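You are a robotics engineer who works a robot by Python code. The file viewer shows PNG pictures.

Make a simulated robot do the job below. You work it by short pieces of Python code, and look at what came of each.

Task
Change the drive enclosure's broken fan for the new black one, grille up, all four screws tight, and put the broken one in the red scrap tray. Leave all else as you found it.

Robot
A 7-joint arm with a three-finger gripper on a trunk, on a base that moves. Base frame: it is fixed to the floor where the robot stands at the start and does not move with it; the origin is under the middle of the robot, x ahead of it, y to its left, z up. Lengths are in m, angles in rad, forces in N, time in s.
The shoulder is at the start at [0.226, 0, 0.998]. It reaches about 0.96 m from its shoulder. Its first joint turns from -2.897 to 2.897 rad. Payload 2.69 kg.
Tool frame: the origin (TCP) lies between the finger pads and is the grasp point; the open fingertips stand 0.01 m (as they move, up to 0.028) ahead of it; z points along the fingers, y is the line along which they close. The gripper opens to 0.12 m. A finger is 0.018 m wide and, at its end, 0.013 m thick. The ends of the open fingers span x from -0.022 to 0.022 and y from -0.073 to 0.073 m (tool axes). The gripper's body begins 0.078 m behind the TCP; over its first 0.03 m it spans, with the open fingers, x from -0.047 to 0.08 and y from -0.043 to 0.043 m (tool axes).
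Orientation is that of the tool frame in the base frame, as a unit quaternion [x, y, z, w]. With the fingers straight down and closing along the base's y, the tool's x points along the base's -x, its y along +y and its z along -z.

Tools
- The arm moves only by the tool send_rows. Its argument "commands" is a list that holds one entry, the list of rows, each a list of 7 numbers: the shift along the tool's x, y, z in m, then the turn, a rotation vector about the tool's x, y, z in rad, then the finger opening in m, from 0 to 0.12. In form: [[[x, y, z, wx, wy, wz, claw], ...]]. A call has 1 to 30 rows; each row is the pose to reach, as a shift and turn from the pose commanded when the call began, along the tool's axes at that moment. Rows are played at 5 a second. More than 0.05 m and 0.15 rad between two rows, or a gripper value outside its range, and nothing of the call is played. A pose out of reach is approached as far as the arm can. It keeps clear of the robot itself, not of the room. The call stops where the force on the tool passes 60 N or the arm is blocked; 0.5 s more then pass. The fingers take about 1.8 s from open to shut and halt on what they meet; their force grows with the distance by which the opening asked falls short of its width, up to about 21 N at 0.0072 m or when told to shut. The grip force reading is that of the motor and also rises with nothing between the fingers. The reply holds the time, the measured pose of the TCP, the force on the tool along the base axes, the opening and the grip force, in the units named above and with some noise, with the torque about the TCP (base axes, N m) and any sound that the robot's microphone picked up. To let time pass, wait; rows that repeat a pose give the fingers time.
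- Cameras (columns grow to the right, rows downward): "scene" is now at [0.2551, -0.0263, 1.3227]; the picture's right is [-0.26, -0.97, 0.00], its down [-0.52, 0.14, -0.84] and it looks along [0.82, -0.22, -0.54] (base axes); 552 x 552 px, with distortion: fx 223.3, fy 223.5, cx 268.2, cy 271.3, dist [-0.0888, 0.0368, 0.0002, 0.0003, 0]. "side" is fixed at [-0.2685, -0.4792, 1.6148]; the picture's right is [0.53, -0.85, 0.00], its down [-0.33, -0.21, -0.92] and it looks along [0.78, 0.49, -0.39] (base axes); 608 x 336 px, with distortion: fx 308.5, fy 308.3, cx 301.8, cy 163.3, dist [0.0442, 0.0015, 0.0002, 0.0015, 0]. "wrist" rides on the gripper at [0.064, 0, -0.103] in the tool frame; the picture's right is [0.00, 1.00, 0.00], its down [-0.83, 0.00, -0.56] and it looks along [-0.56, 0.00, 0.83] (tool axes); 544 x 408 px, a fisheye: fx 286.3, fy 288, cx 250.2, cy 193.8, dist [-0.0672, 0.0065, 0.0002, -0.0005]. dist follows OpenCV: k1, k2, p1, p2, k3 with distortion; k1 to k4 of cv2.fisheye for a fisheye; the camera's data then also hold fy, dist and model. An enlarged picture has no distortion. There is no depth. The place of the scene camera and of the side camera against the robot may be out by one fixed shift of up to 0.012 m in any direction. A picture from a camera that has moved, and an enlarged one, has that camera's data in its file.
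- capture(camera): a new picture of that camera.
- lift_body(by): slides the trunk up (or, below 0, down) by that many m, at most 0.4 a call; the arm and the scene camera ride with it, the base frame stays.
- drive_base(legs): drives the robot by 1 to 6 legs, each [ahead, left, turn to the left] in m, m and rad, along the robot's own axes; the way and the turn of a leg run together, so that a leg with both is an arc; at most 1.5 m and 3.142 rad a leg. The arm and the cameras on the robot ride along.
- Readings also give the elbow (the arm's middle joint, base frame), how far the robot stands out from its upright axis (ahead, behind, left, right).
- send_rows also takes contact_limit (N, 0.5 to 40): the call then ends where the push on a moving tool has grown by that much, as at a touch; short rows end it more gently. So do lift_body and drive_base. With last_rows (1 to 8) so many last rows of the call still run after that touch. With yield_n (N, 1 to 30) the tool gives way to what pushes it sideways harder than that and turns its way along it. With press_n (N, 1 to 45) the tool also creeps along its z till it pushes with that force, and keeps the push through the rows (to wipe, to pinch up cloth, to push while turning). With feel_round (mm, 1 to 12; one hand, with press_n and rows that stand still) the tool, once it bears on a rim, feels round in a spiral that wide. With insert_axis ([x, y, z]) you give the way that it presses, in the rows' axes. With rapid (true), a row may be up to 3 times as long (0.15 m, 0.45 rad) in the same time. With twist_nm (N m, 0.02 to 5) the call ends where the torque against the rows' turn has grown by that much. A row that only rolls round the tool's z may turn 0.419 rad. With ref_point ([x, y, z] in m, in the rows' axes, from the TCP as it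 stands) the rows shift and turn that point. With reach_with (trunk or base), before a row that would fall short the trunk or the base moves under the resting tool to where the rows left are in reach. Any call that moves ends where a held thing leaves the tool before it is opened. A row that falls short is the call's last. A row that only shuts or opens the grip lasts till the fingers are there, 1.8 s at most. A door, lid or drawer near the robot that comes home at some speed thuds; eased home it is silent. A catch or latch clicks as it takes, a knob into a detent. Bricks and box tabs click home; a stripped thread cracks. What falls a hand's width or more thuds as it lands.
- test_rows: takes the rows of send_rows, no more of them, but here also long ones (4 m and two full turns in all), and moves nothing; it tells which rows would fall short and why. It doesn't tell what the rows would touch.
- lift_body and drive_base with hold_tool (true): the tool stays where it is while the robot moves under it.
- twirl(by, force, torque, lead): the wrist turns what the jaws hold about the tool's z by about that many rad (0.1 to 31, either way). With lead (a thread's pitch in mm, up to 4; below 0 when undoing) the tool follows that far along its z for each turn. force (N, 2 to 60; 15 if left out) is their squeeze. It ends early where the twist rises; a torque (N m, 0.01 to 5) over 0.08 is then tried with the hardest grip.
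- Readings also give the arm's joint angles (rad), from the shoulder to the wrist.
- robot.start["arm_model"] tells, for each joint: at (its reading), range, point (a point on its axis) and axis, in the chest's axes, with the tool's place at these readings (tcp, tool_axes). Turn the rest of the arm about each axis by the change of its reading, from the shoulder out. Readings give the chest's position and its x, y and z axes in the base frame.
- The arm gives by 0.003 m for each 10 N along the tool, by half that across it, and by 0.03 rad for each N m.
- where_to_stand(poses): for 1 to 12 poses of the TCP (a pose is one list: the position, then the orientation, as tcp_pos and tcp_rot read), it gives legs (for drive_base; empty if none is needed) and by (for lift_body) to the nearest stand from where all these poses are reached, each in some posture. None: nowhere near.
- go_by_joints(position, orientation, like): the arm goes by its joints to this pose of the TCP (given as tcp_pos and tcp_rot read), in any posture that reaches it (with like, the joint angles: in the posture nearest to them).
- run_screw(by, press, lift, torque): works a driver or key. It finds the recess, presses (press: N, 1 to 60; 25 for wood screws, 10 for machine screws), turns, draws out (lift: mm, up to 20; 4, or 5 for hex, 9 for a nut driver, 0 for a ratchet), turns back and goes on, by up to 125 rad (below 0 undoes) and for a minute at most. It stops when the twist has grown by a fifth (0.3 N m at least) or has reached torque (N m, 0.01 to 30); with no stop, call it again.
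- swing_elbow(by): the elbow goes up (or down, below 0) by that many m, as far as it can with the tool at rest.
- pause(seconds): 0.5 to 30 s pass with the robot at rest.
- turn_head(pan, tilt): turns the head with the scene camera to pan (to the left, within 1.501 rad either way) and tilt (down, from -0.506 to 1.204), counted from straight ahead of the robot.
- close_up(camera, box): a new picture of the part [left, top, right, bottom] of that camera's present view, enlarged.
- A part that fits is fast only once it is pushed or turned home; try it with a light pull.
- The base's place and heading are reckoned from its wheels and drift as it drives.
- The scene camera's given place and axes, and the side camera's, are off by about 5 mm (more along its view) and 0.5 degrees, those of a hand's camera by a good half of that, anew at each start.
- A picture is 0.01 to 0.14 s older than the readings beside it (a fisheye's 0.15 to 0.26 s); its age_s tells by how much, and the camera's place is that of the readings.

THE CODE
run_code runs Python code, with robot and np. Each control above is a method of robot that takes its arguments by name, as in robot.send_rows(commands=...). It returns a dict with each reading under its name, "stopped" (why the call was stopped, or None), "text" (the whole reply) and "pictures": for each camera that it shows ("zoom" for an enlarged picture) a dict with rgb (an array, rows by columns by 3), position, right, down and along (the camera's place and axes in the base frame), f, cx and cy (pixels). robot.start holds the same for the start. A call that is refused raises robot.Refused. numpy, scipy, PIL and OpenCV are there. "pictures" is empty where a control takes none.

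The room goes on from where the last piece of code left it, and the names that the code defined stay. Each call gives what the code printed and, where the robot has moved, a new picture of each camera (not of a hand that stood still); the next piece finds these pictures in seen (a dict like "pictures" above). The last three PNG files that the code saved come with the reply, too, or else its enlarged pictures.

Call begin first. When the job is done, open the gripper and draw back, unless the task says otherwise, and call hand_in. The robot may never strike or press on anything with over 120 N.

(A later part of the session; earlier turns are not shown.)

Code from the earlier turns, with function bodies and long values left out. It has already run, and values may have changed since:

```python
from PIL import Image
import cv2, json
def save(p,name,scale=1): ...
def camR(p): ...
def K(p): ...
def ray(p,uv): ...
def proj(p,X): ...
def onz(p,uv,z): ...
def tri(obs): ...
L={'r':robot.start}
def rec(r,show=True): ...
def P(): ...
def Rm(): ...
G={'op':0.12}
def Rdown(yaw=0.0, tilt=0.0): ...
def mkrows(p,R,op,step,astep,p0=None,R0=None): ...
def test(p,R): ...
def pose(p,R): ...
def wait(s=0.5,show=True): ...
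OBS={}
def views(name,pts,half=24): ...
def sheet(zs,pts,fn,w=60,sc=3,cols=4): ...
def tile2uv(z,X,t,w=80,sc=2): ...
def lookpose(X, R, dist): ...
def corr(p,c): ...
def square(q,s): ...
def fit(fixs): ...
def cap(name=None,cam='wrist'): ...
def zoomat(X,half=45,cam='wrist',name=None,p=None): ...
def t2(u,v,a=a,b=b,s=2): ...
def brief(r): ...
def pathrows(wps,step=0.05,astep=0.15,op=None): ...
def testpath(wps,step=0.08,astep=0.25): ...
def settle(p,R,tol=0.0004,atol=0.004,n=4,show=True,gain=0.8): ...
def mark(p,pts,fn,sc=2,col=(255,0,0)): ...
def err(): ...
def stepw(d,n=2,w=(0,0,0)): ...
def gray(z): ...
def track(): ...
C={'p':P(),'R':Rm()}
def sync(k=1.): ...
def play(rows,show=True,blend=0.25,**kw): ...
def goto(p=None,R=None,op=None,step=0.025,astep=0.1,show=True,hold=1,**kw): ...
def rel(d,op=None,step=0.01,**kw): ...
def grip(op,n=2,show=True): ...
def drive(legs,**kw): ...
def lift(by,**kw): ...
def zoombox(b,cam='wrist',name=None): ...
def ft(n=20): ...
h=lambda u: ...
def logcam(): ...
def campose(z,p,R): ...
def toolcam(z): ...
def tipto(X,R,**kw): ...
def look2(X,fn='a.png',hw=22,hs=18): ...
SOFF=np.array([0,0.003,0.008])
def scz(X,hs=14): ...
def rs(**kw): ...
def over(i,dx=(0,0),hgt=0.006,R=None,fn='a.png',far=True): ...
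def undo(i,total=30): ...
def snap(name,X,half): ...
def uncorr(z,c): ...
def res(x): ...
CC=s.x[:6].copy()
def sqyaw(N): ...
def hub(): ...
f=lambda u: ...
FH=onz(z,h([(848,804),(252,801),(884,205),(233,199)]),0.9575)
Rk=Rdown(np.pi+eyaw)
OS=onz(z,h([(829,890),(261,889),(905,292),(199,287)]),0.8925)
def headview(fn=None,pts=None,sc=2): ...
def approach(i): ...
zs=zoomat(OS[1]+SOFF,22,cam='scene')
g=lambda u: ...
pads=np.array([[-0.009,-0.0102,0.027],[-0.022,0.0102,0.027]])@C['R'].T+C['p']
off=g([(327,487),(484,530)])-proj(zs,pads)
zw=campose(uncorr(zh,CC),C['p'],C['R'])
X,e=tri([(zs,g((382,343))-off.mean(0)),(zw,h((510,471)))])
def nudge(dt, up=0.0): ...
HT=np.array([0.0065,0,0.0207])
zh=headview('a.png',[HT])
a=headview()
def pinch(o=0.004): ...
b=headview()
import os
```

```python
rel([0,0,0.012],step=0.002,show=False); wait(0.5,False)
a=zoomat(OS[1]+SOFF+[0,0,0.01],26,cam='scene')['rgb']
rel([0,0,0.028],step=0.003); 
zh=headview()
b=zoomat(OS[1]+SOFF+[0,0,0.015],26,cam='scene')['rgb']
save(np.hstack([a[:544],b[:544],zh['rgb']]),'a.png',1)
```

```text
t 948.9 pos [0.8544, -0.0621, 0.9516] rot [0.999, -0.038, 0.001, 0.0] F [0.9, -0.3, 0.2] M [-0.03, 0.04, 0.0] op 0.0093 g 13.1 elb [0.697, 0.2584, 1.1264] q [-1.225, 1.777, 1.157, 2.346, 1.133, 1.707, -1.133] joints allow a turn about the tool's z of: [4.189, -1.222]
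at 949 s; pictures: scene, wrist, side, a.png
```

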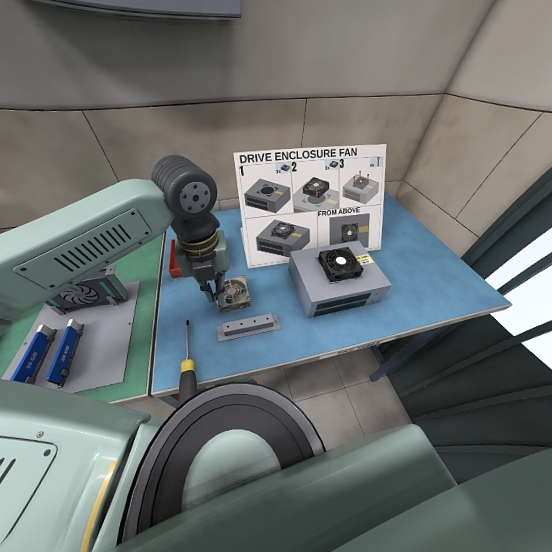

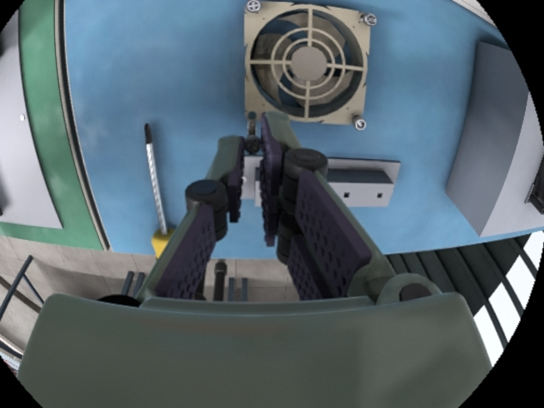

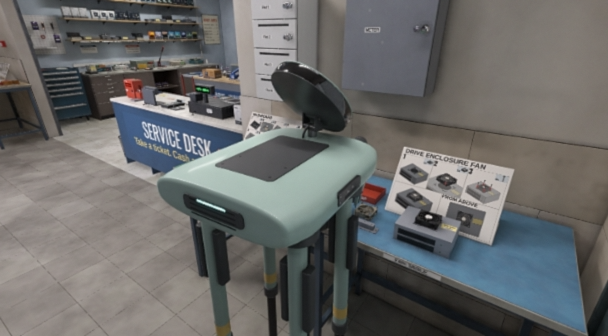

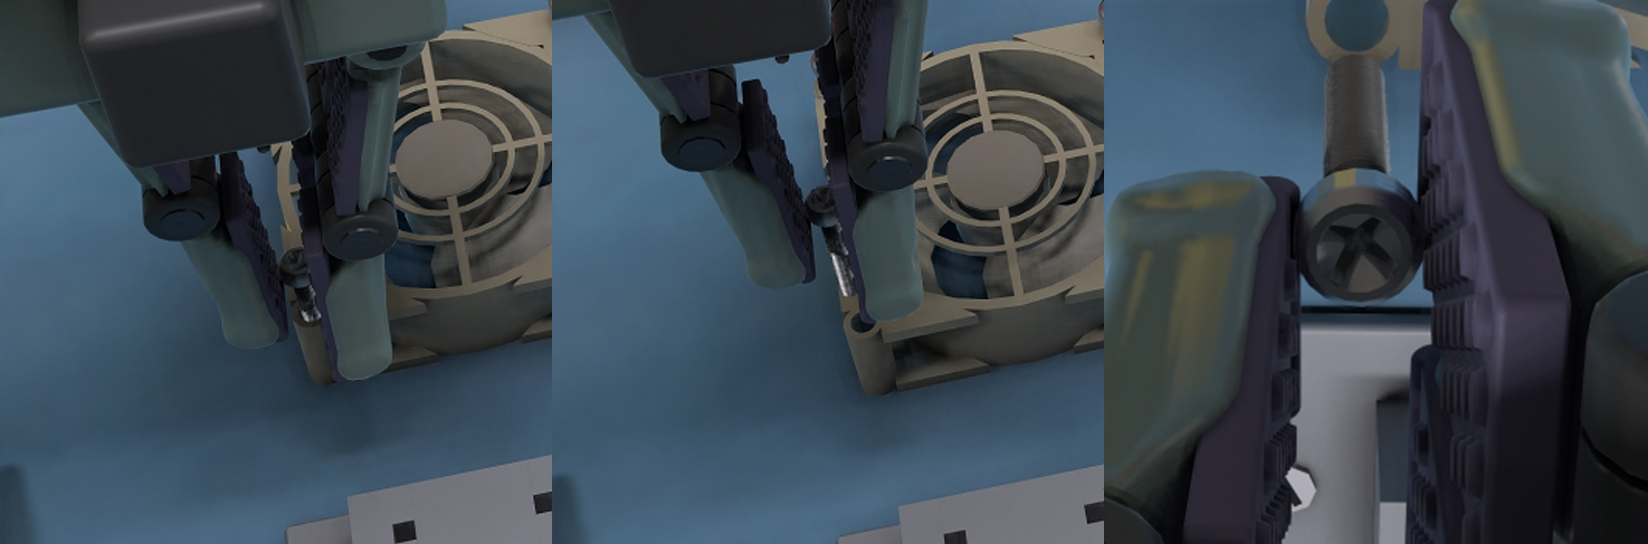

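```python
TB=[228,102,278,152]
def tipview():
    wait(0.5,False)
    return toolcam(robot.close_up(camera='wrist',box=TB)['pictures']['zoom'])
ref=tipview(); OBS['ref_old']=ref; print(C['p'])
ST=np.array([0.0065,0,0.0557])
def carry(i,hgt=0.004):
    goto([C['p'][0],C['p'][1],1.035],Rk,show=False)
    p=FH[i]-Rk@ST
    goto(p+[0,0,0.022],Rk,show=False); goto(p+[0,0,hgt],Rk,step=0.004)
def show_ins(i,fn='a.png',hgt=0.004):
    z=tipview(); OBS['ins']=z
    mark(z,[ST,ST+[0,0,hgt]],'t1.png',1.5); a=np.array(Image.open('t1.png')); os.remove('t1.png')
    zs=zoomat(FH[i]+SOFF,13,cam='scene'); OBS['ins_s']=zs
    b=cv2.resize(zs['rgb'],(a.shape[1],a.shape[0]),interpolation=cv2.INTER_CUBIC)
    im=np.hstack([a,b]); im=(255*(im/255.)**0.65).astype(np.uint8); save(im,fn)
mark(ref,[ST,ST+[0,0,0.015]],'b.png',1.5)
carry(1); show_ins(1)
```

```text
[ 0.8546 -0.0615  0.9525]
t 955.2 pos [0.8085, -0.3244, 1.0171] rot [0.999, -0.038, -0.001, -0.001] F [0.0, 0.4, 0.1] M [0.02, -0.03, -0.02] op 0.0093 g 12.9 elb [0.8591, 0.0274, 1.1894] q [-0.379, 1.979, 1.187, 2.051, 1.026, 1.695, -1.726] joints allow a turn about the tool's z of: [4.887, -1.396]
at 956 s; pictures: scene, wrist, side, b.png, a.png
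```

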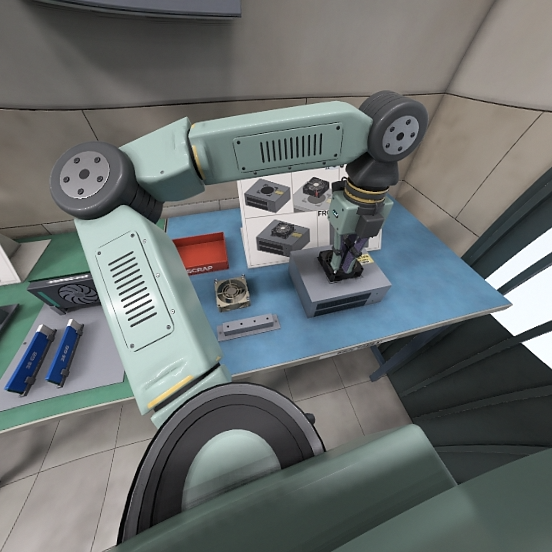

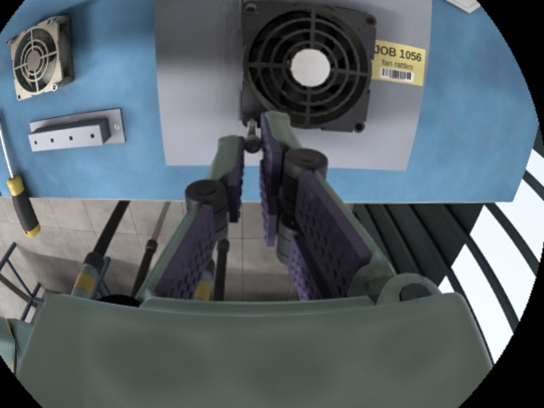

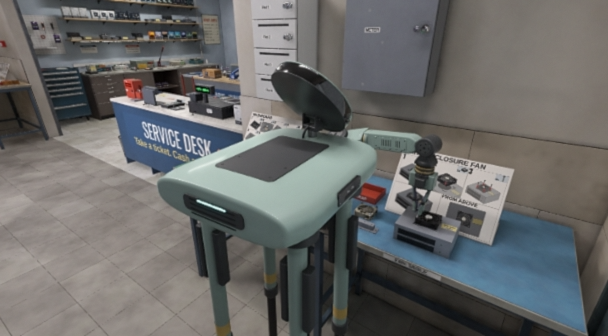

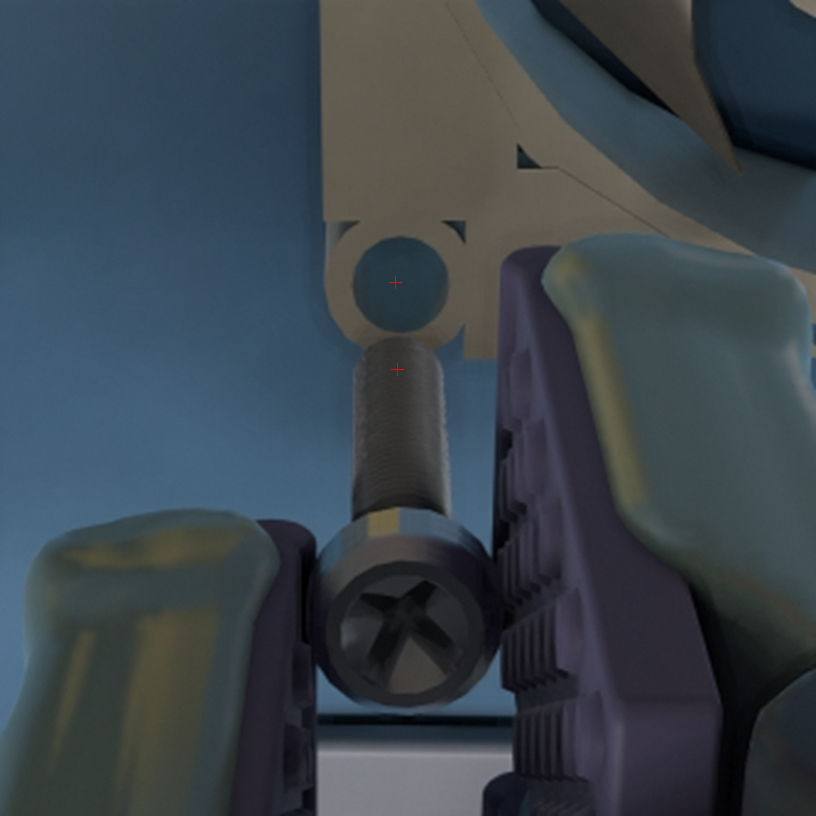

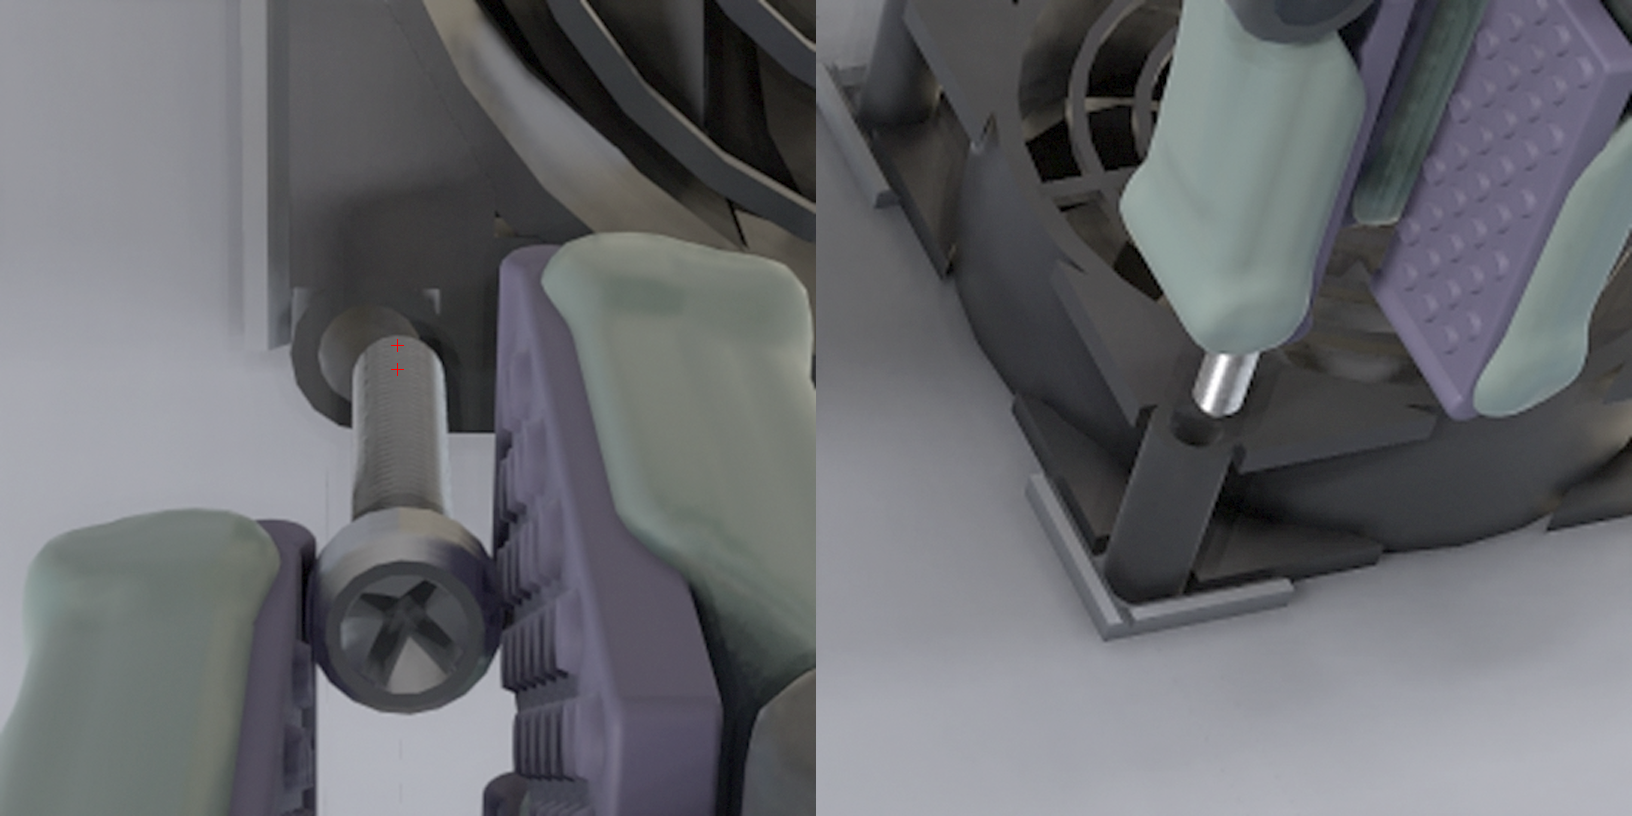

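```python
nudge([0,-0.0017,0.002]); show_ins(1,hgt=0.002)
```

```text
at 957 s; pictures: scene, wrist, side, a.png
```

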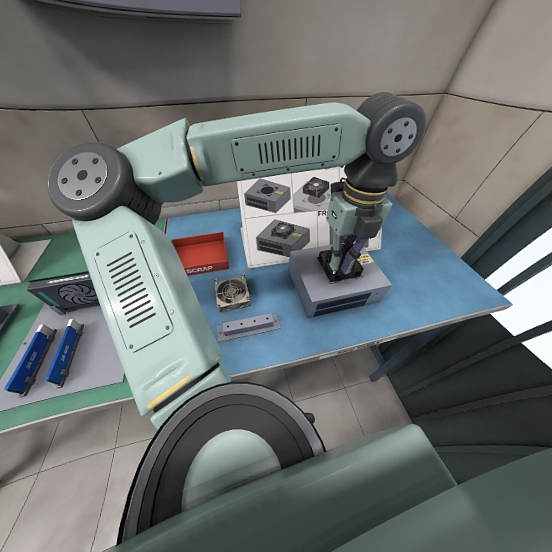

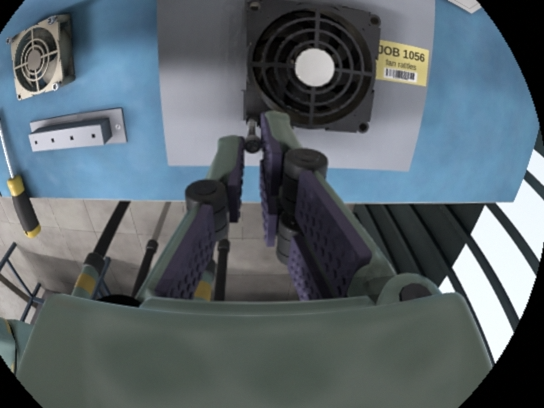

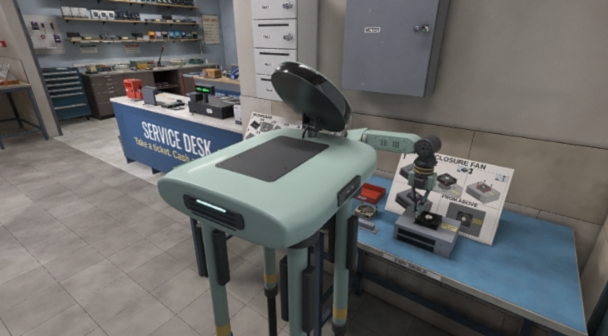

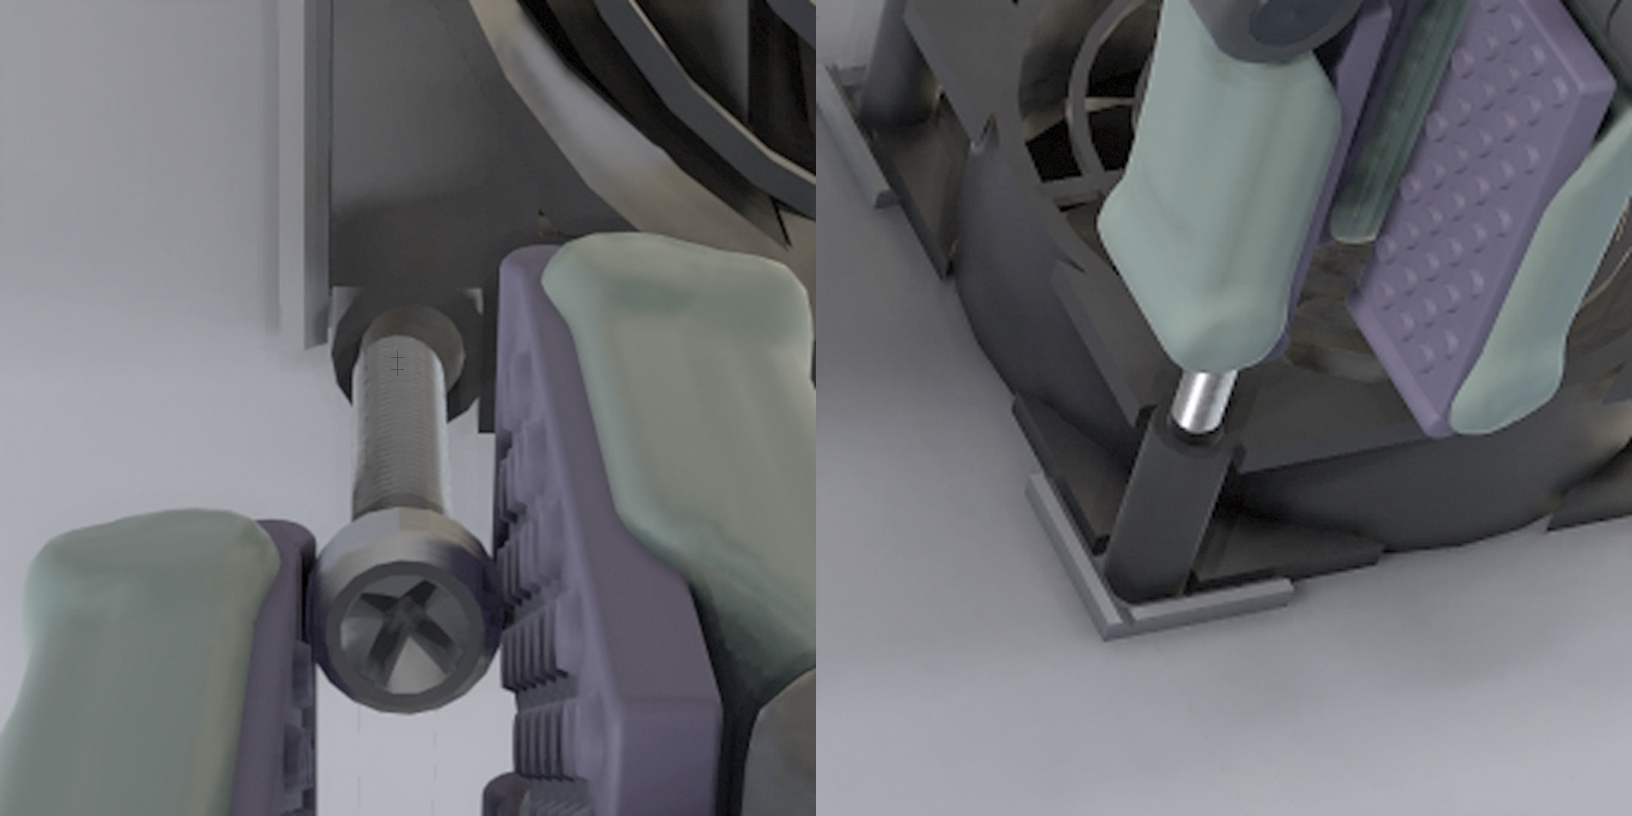

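```python
def tipz(): return (C['p']+C['R']@ST)[2]-FH[0][2]
nudge([0.0004,0.0006,0.0]); 
r=goto(C['p']+[0,0,-0.008],Rk,step=0.001,contact_limit=1.8,blend=0); print('tip z',tipz())
show_ins(1,hgt=0.0)
```

```text
t 960.6 pos [0.8097, -0.3218, 1.007] rot [0.999, -0.038, -0.001, -0.001] F [0.4, 0.2, 0.1] M [0.03, 0.01, -0.02] op 0.0093 g 13.0 elb [0.8651, 0.0246, 1.1812] q [-0.379, 1.958, 1.197, 2.068, 1.047, 1.689, -1.733] joints allow a turn about the tool's z of: [4.887, -1.396]
tip z -0.006024678439240261
at 961 s; pictures: scene, wrist, side, a.png
```

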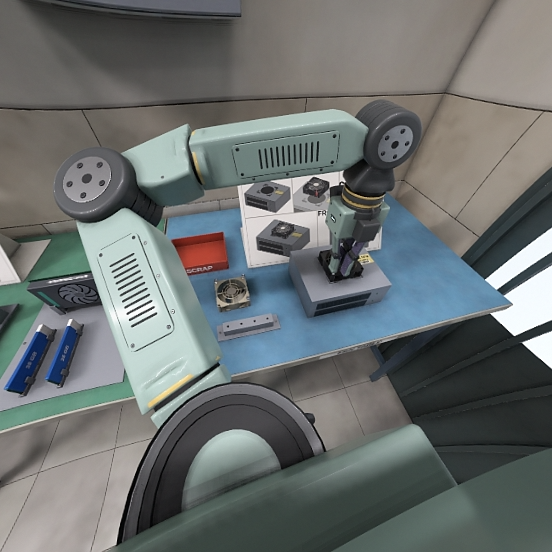

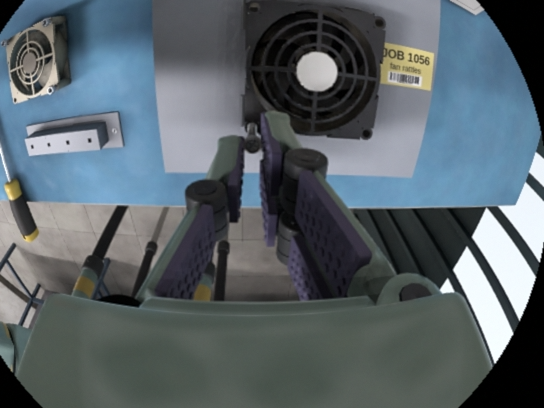

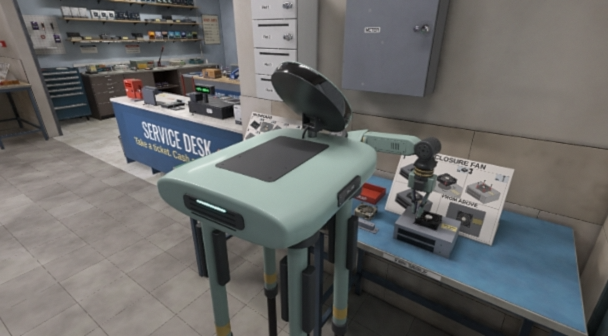

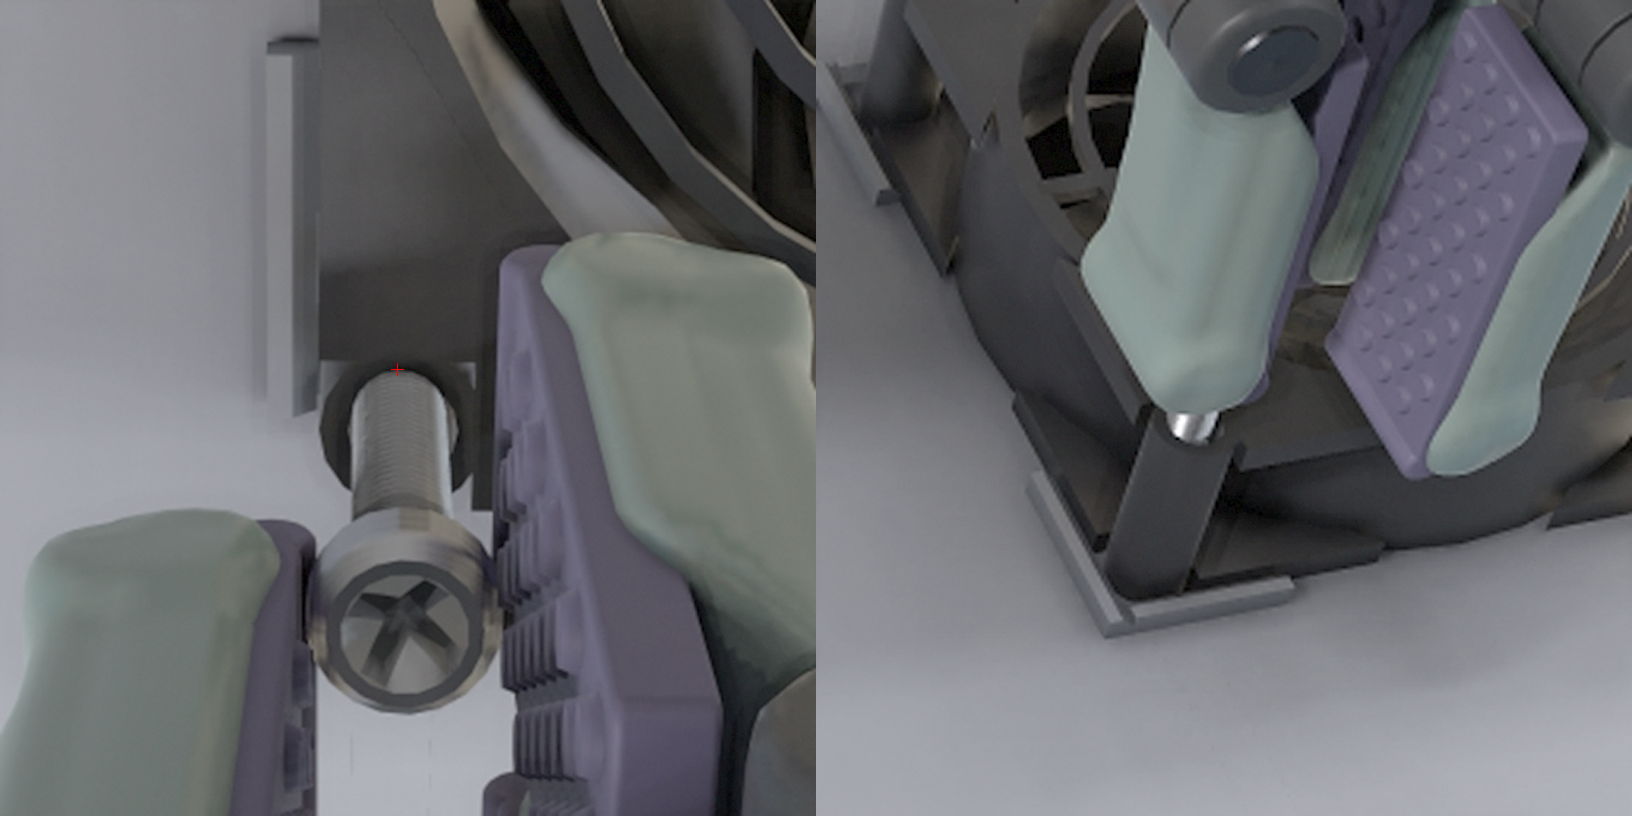

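```python
r=goto(C['p']+[0,0,-0.0278-tipz()],Rk,step=0.001,contact_limit=2.5,blend=0); print('tip z',tipz())
wait(0.6)
show_ins(1,hgt=0.0)
```

```text
t 966.2 pos [0.8098, -0.3227, 0.9869] rot [0.999, -0.038, -0.001, -0.001] F [0.6, 0.4, 0.4] M [0.0, 0.0, 0.03] op 0.0093 g 12.9 elb [0.8644, 0.0309, 1.175] q [-0.382, 1.941, 1.236, 2.1, 1.08, 1.655, -1.74] joints allow a turn about the tool's z of: [4.887, -1.396] | stopped in row 23: the force on the tool changed by as much as was asked; the commanded pose now lies on the row's line, as far along as the tool got
tip z -0.026313265535841346
t 966.8 pos [0.8098, -0.3227, 0.9869] rot [0.999, -0.038, -0.001, -0.001] F [0.7, 0.2, 0.3] M [0.0, 0.0, 0.01] op 0.0093 g 13.0 elb [0.8644, 0.0309, 1.175] q [-0.382, 1.941, 1.236, 2.1, 1.08, 1.655, -1.74] mean force: [0.08, 0.18, 0.3]
at 967 s; pictures: scene, wrist, side, a.png
```

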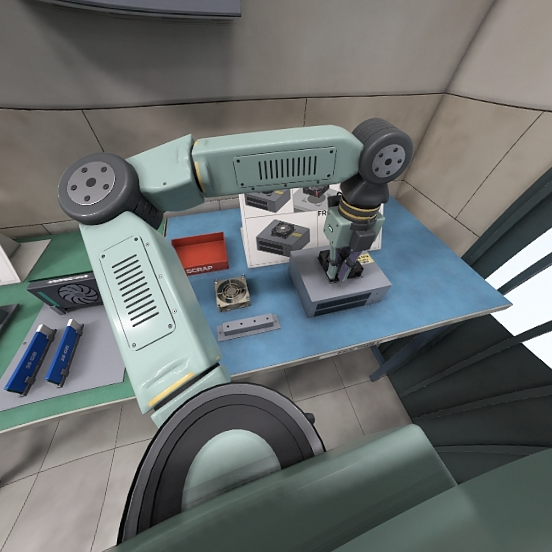

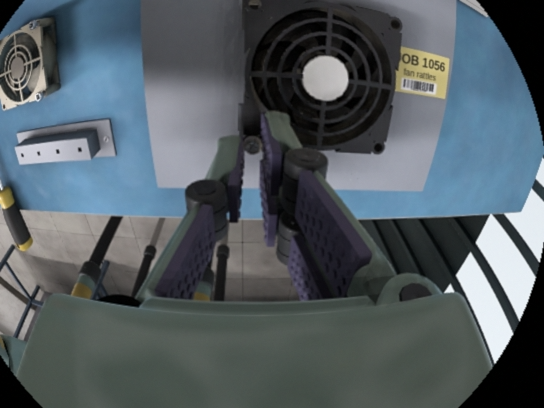

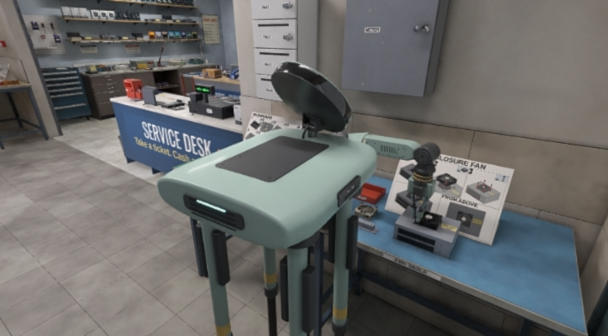

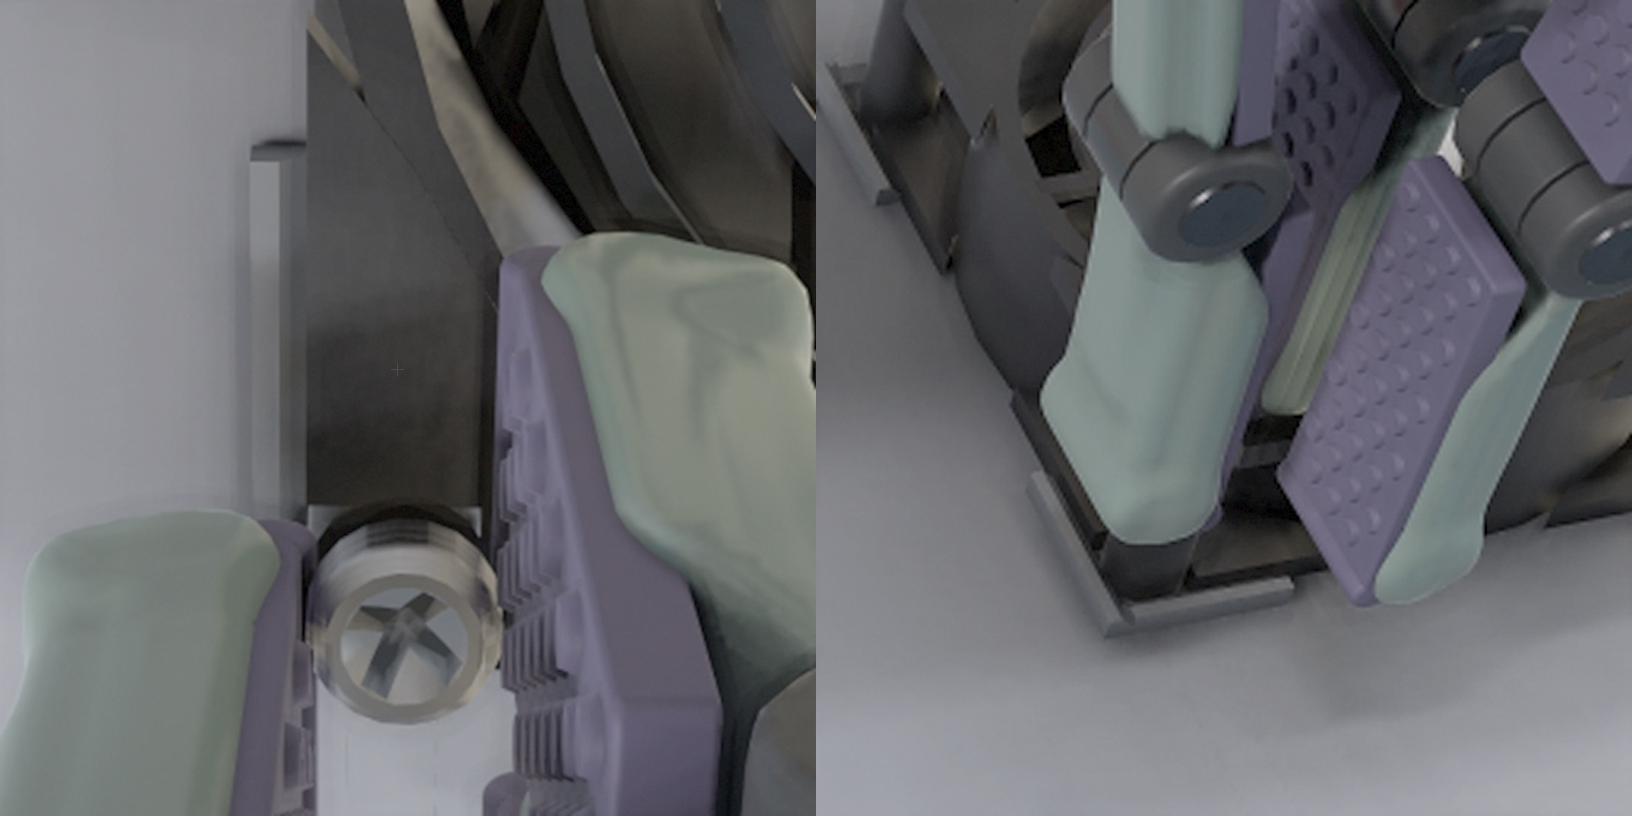

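```python
def release():
    play([[0,0,0,0,0,0,v] for v in [0.008,0.012,0.016,0.02,0.02]],blend=0,show=False); G['op']=0.02
    rel([0,0,0.015],step=0.003,show=False); rel([0,0,0.035],show=False)
release()
goto([0.86,-0.2,1.03],Rk,show=False); wait(0.5,False)
def gam(im,g=0.7): return (255*(im/255.)**g).astype(np.uint8)
save(gam(zoomat(FH.mean(0)+SOFF,30,cam='scene')['rgb']),'a.png',2)
```

```text
at 974 s; pictures: scene, wrist, side, a.png
```

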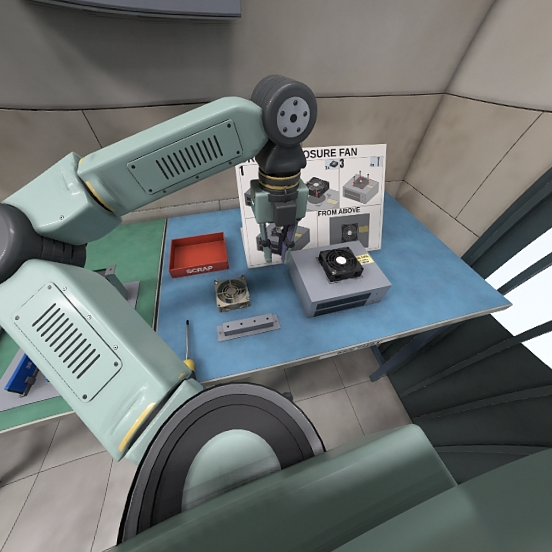

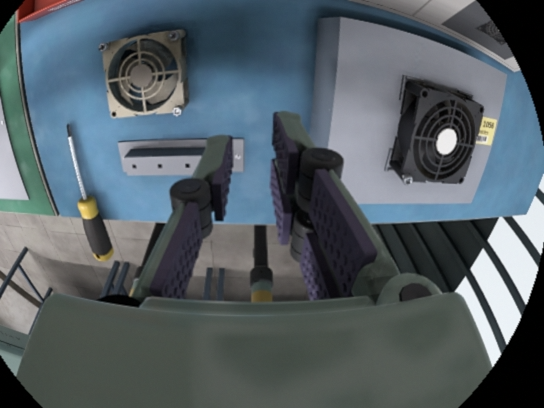

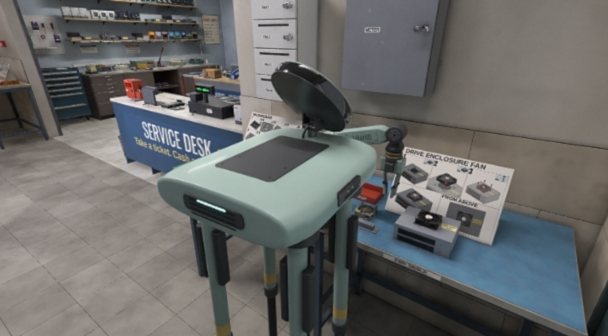

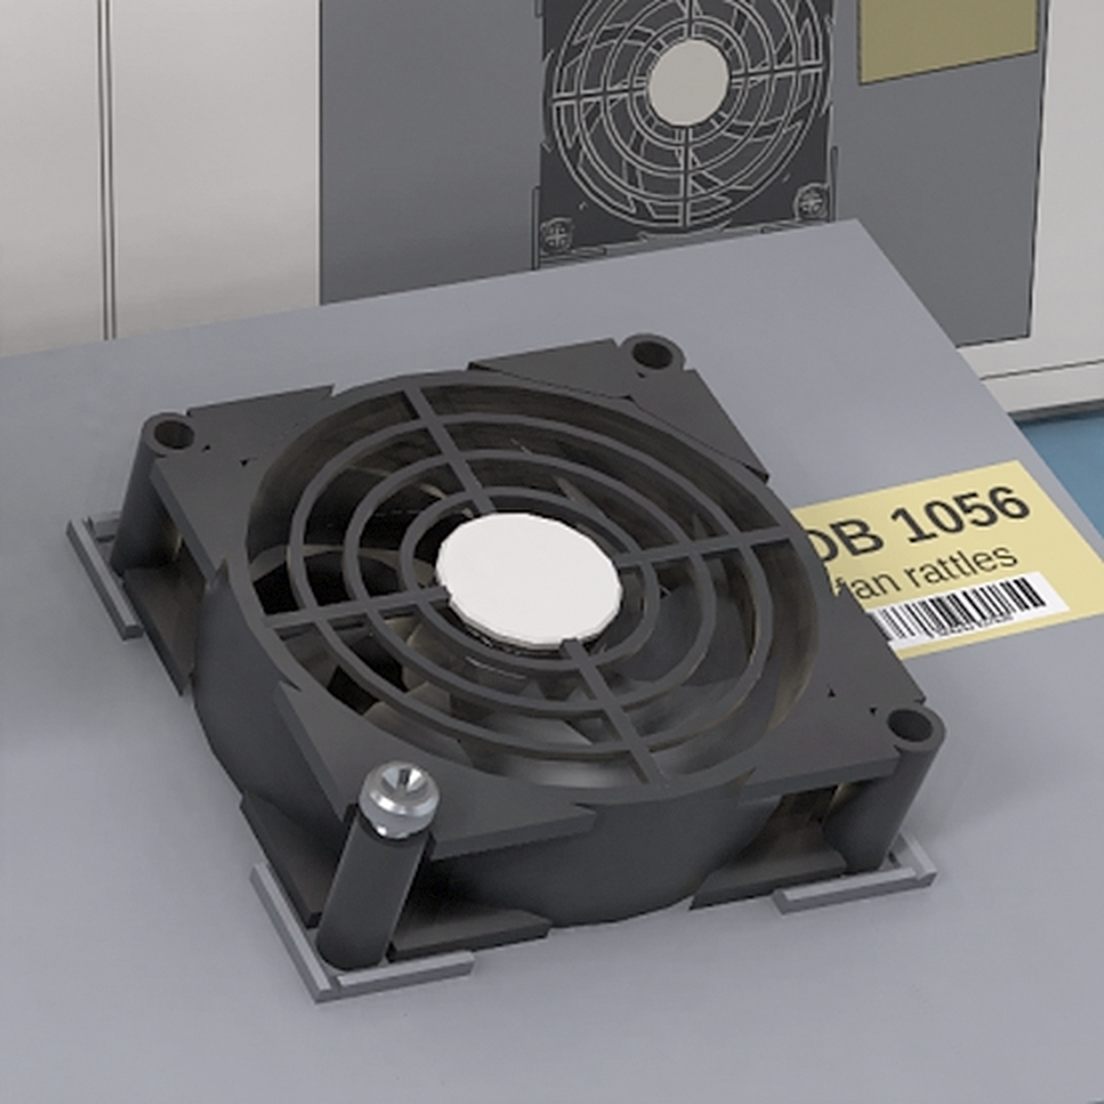

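```python
OS=onz(OBS['o1'],h([(829,890),(261,889),(905,292),(199,287)]),0.8942)+[0.0004,0,-0.0005]; print(OS)
def approach(i):
    p=OS[i]-Rk@HT
    goto([p[0],p[1],0.99],Rk,op=0.02,show=False)
    goto(p+[0,0,0.02],Rk,show=False); goto(p,Rk,step=0.003,contact_limit=2.5)
    z=headview(); z['rgb']=gam(z['rgb']); mark(z,[HT],'a.png',1.5); return z
zh=approach(0)
```

```text
[[ 0.8567 -0.1331  0.8937]
 [ 0.8618 -0.0623  0.8937]
 [ 0.9273 -0.1381  0.8937]
 [ 0.9326 -0.0676  0.8937]]
t 978.1 pos [0.8508, -0.1335, 0.9153] rot [0.999, -0.037, -0.002, 0.0] F [0.2, -0.4, 1.4] M [-0.04, -0.01, 0.02] op 0.0201 g 0.0 elb [0.7647, 0.2168, 1.1121] q [-0.995, 1.754, 1.269, 2.372, 1.223, 1.646, -1.358] joints allow a turn about the tool's z of: [4.363, -1.745]
at 979 s; pictures: scene, wrist, side, a.png
```

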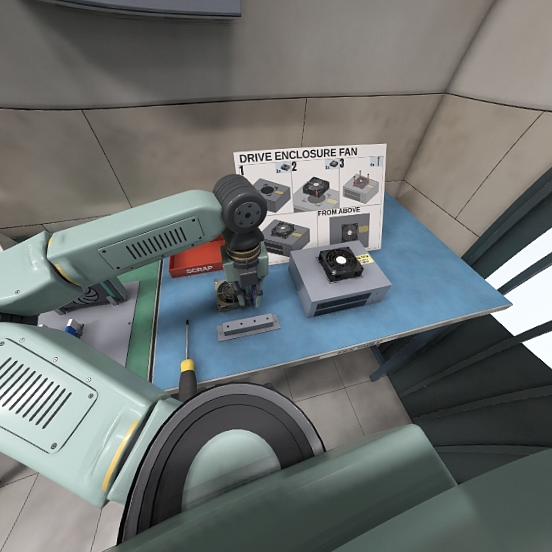

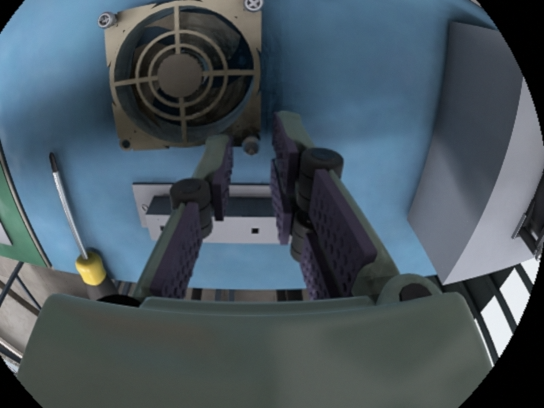

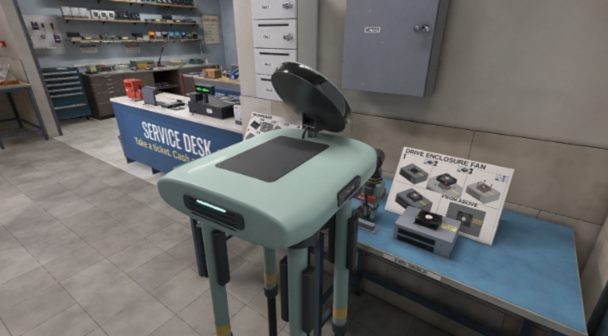

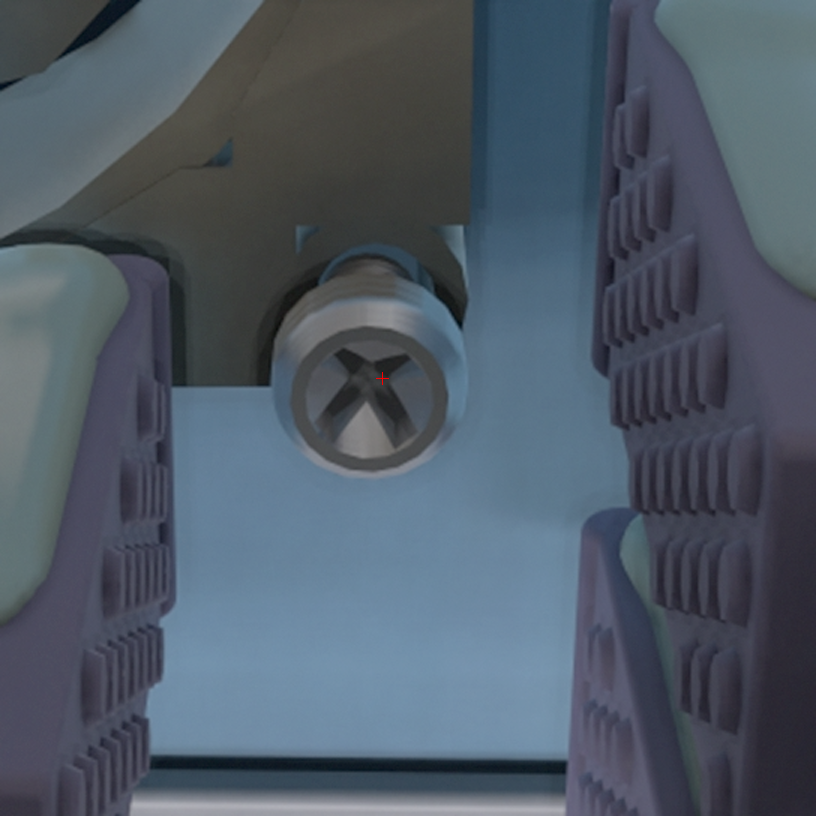

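```python
from scipy import ndimage as ndi
def ringfind(z,u0,rings,search=60):
    gI=ndi.gaussian_filter(gray(z),1.2); gy,gx=np.gradient(gI)
    best=(-1,None)
    us=np.arange(-search,search+1,1.); UU,VV=np.meshgrid(u0[0]+us,u0[1]+us); sc=np.zeros_like(UU)
    for a,b,t0,t1 in rings:
        for t in np.linspace(t0,t1,40,endpoint=False):
            c,s_=np.cos(t),np.sin(t); co=[VV+b*s_,UU+a*c]
            sc+=np.sqrt(np.abs(ndi.map_coordinates(gx,co,order=1)*c+ndi.map_coordinates(gy,co,order=1)*s_))
    k=np.unravel_index(sc.argmax(),sc.shape); return np.array([UU[k],VV[k]])
def headerr():
    z=headview(); u=ringfind(z,proj(z,HT),[(52,48.5,0,2*np.pi),(42.5,40,0,2*np.pi)])
    return onz(z,u,HT[2])-HT,z
def centre_head():
    for k in range(5):
        e,z=headerr(); print('head err mm',e*1000)
        if abs(e[0])<0.0006 and abs(e[1])<0.0009: return True
        if np.linalg.norm(e)>0.004: return False
        nudge(e*0.85)
    return abs(e[0])<0.001
def take(i):
    if not centre_head(): print('not centred'); return False
    pinch(); e,z=headerr(); print('held',e*1000,L['r']['opening'])
    if not(0.008<L['r']['opening']<0.0105): return False
    rel([0,0,0.012],step=0.002,show=False); rel([0,0,0.028],step=0.003); return True
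if take(0):
    carry(2,0.003); show_ins(2,hgt=0.003)
```

```text
head err mm [-1.0314 -0.5271  0.    ]
head err mm [ 0.7273 -0.0789  0.    ]
head err mm [-0.2949 -0.2662  0.    ]
t 984.0 pos [0.8491, -0.133, 0.9138] rot [0.999, -0.039, 0.0, -0.001] F [0.2, 0.3, 0.4] M [0.01, 0.0, 0.04] op 0.0088 g 13.4 elb [0.7646, 0.2164, 1.1127] q [-0.997, 1.754, 1.267, 2.374, 1.222, 1.646, -1.354] mean force: [-0.04, 0.04, 0.07] | joints allow a turn about the tool's z of: [4.363, -1.745]
held [-0.2917  0.0723  0.    ] 0.0088
t 988.5 pos [0.8507, -0.1331, 0.9537] rot [0.999, -0.039, 0.0, -0.001] F [-0.9, -0.2, -0.6] M [-0.01, -0.05, 0.0] op 0.0088 g 13.4 elb [0.7664, 0.2112, 1.1305] q [-0.995, 1.801, 1.169, 2.327, 1.124, 1.693, -1.34] joints allow a turn about the tool's z of: [4.363, -1.745]
t 993.8 pos [0.8737, -0.4003, 1.0171] rot [0.999, -0.039, 0.0, 0.001] F [1.2, -0.1, 0.5] M [-0.01, -0.01, 0.01] op 0.0088 g 14.2 elb [0.8742, -0.0453, 1.184] q [-0.154, 1.97, 1.333, 1.724, 1.136, 1.723, -1.59] joints allow a turn about the tool's z of: [4.538, -1.396]
at 994 s; pictures: scene, wrist, side, a.png
```

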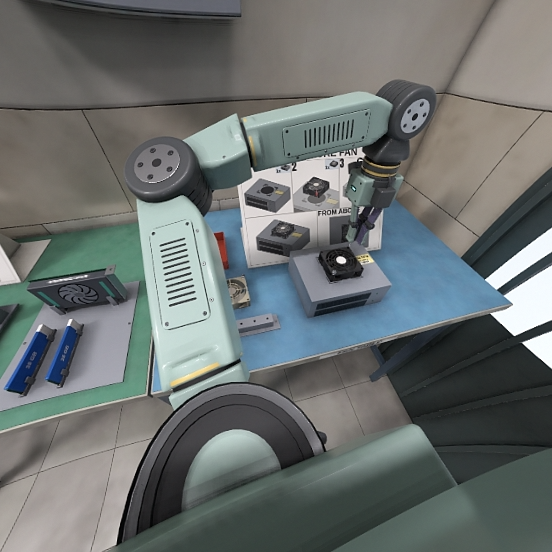

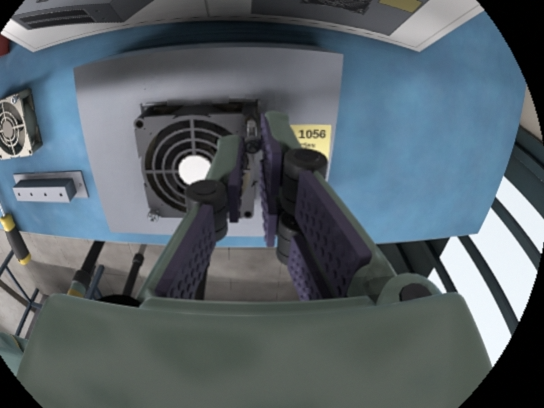

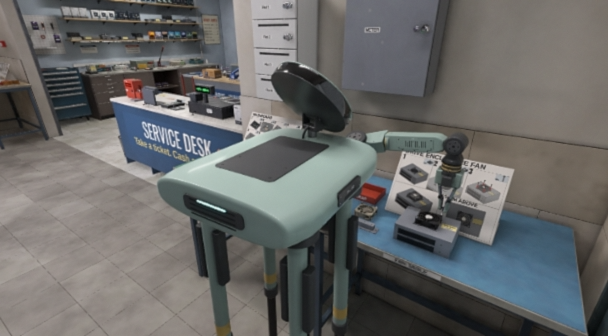

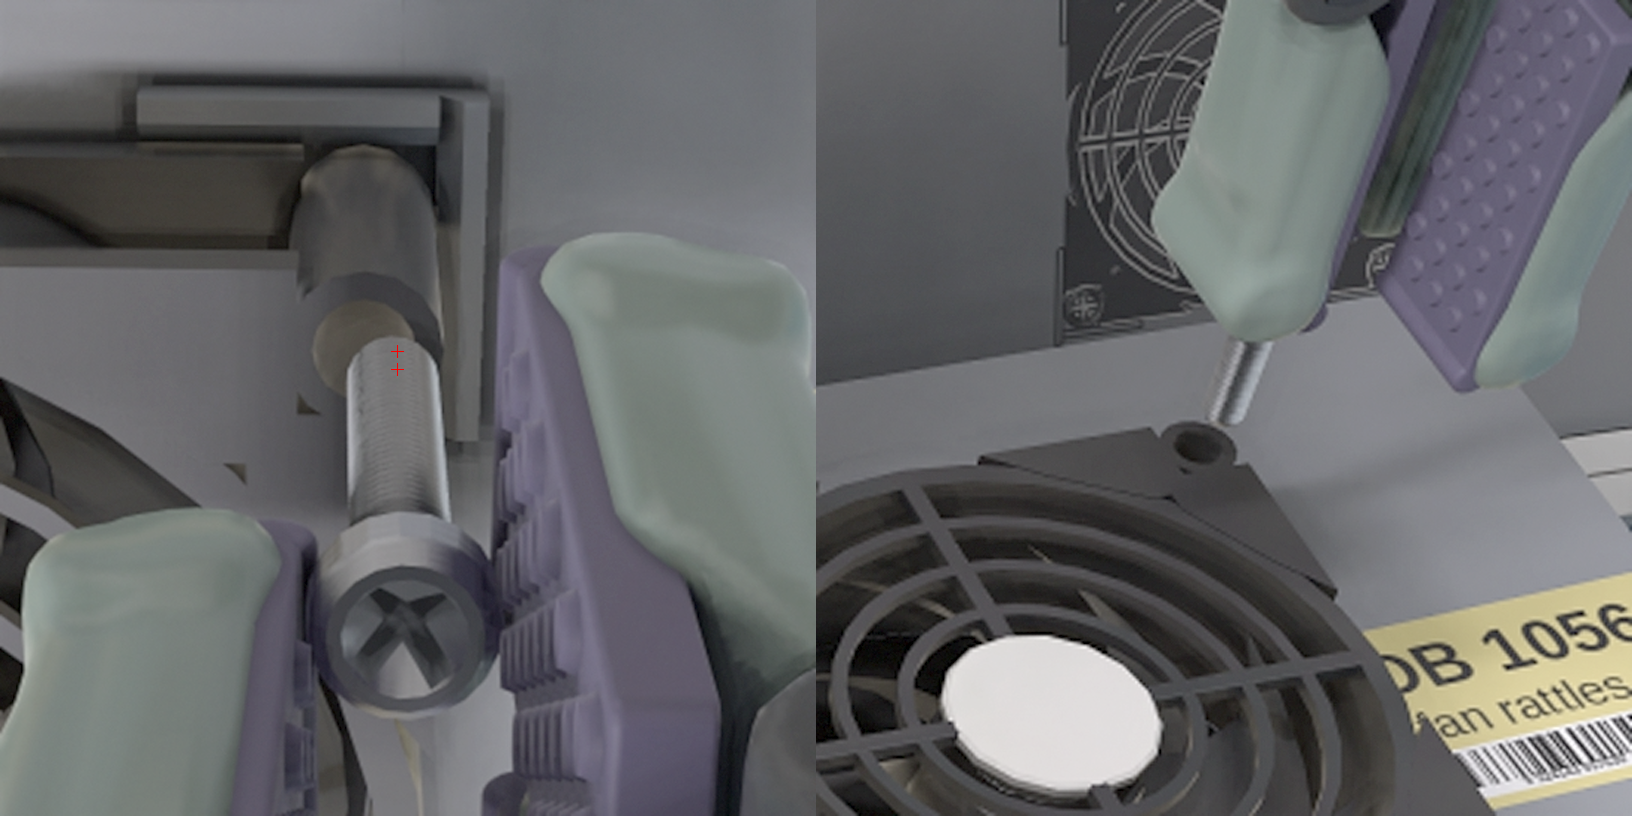

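```python
def holefind(z,tipu,u0,search=32):
    gI=ndi.gaussian_filter(np.sqrt(gray(z))*10,1.3); gy,gx=np.gradient(gI)
    yy,xx=np.mgrid[:gI.shape[0],:gI.shape[1]]
    m=~(((xx-tipu[0])**2+(yy-tipu[1])**2<33.5**2)|((np.abs(xx-tipu[0]-(yy-tipu[1])*0.04)<34.5)&(yy>tipu[1])))
    us=np.arange(-search,search+1,1.); UU,VV=np.meshgrid(u0[0]+us,u0[1]+us); sc=np.zeros_like(UU)
    for t in np.linspace(0,2*np.pi,72,endpoint=False):
        c,s_=np.cos(t),np.sin(t); co=[VV+33.7*s_,UU+34*c]
        sc+=np.minimum(2.0,np.abs(ndi.map_coordinates(gx*m,co,order=1)*c+ndi.map_coordinates(gy*m,co,order=1)*s_))
    k=np.unravel_index(sc.argmax(),sc.shape); return np.array([UU[k],VV[k]])
def holeerr(tipu,gap):
    z=tipview(); T=onz(z,tipu,ST[2]); u=holefind(z,tipu,proj(z,T+[0,0,gap]))
    e=onz(z,u,ST[2]+gap)-T; e[2]=0; return e,u,z
def servo(tipu,gap=0.004,n=6):
    for k in range(n):
        e,u,z=holeerr(tipu,gap); print('hole err mm',e*1000,u)
        if np.abs(e).max()<0.0004 or k==n-1 or np.linalg.norm(e)>0.003: break
        nudge(e*0.8)
    im=cv2.resize(gam(z['rgb'],0.6),None,fx=1.5,fy=1.5,interpolation=cv2.INTER_CUBIC)
    cv2.circle(im,tuple(int(round(v*1.5)) for v in u),51,(255,0,0),1); cv2.circle(im,tuple(int(round(v*1.5)) for v in tipu),44,(0,255,0),1)
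    save(im[200:600,200:600],'b.png',1.5); return e
e=servo(np.array([392,380])/1.5)
```

```text
hole err mm [ 0.4133 -1.5964  0.    ] [241.9786 231.9796]
hole err mm [-0.7723  0.2626  0.    ] [263.9786 245.9796]
hole err mm [-0.0818  0.4205  0.    ] [265.9786 237.9796]
hole err mm [-0.2537  0.423   0.    ] [265.9786 239.9796]
hole err mm [-0.1677  0.4217  0.    ] [265.9786 238.9796]
hole err mm [ 0.0785 -0.7555  0.    ] [251.9786 235.9796]
at 1003 s; pictures: scene, wrist, side, b.png
```

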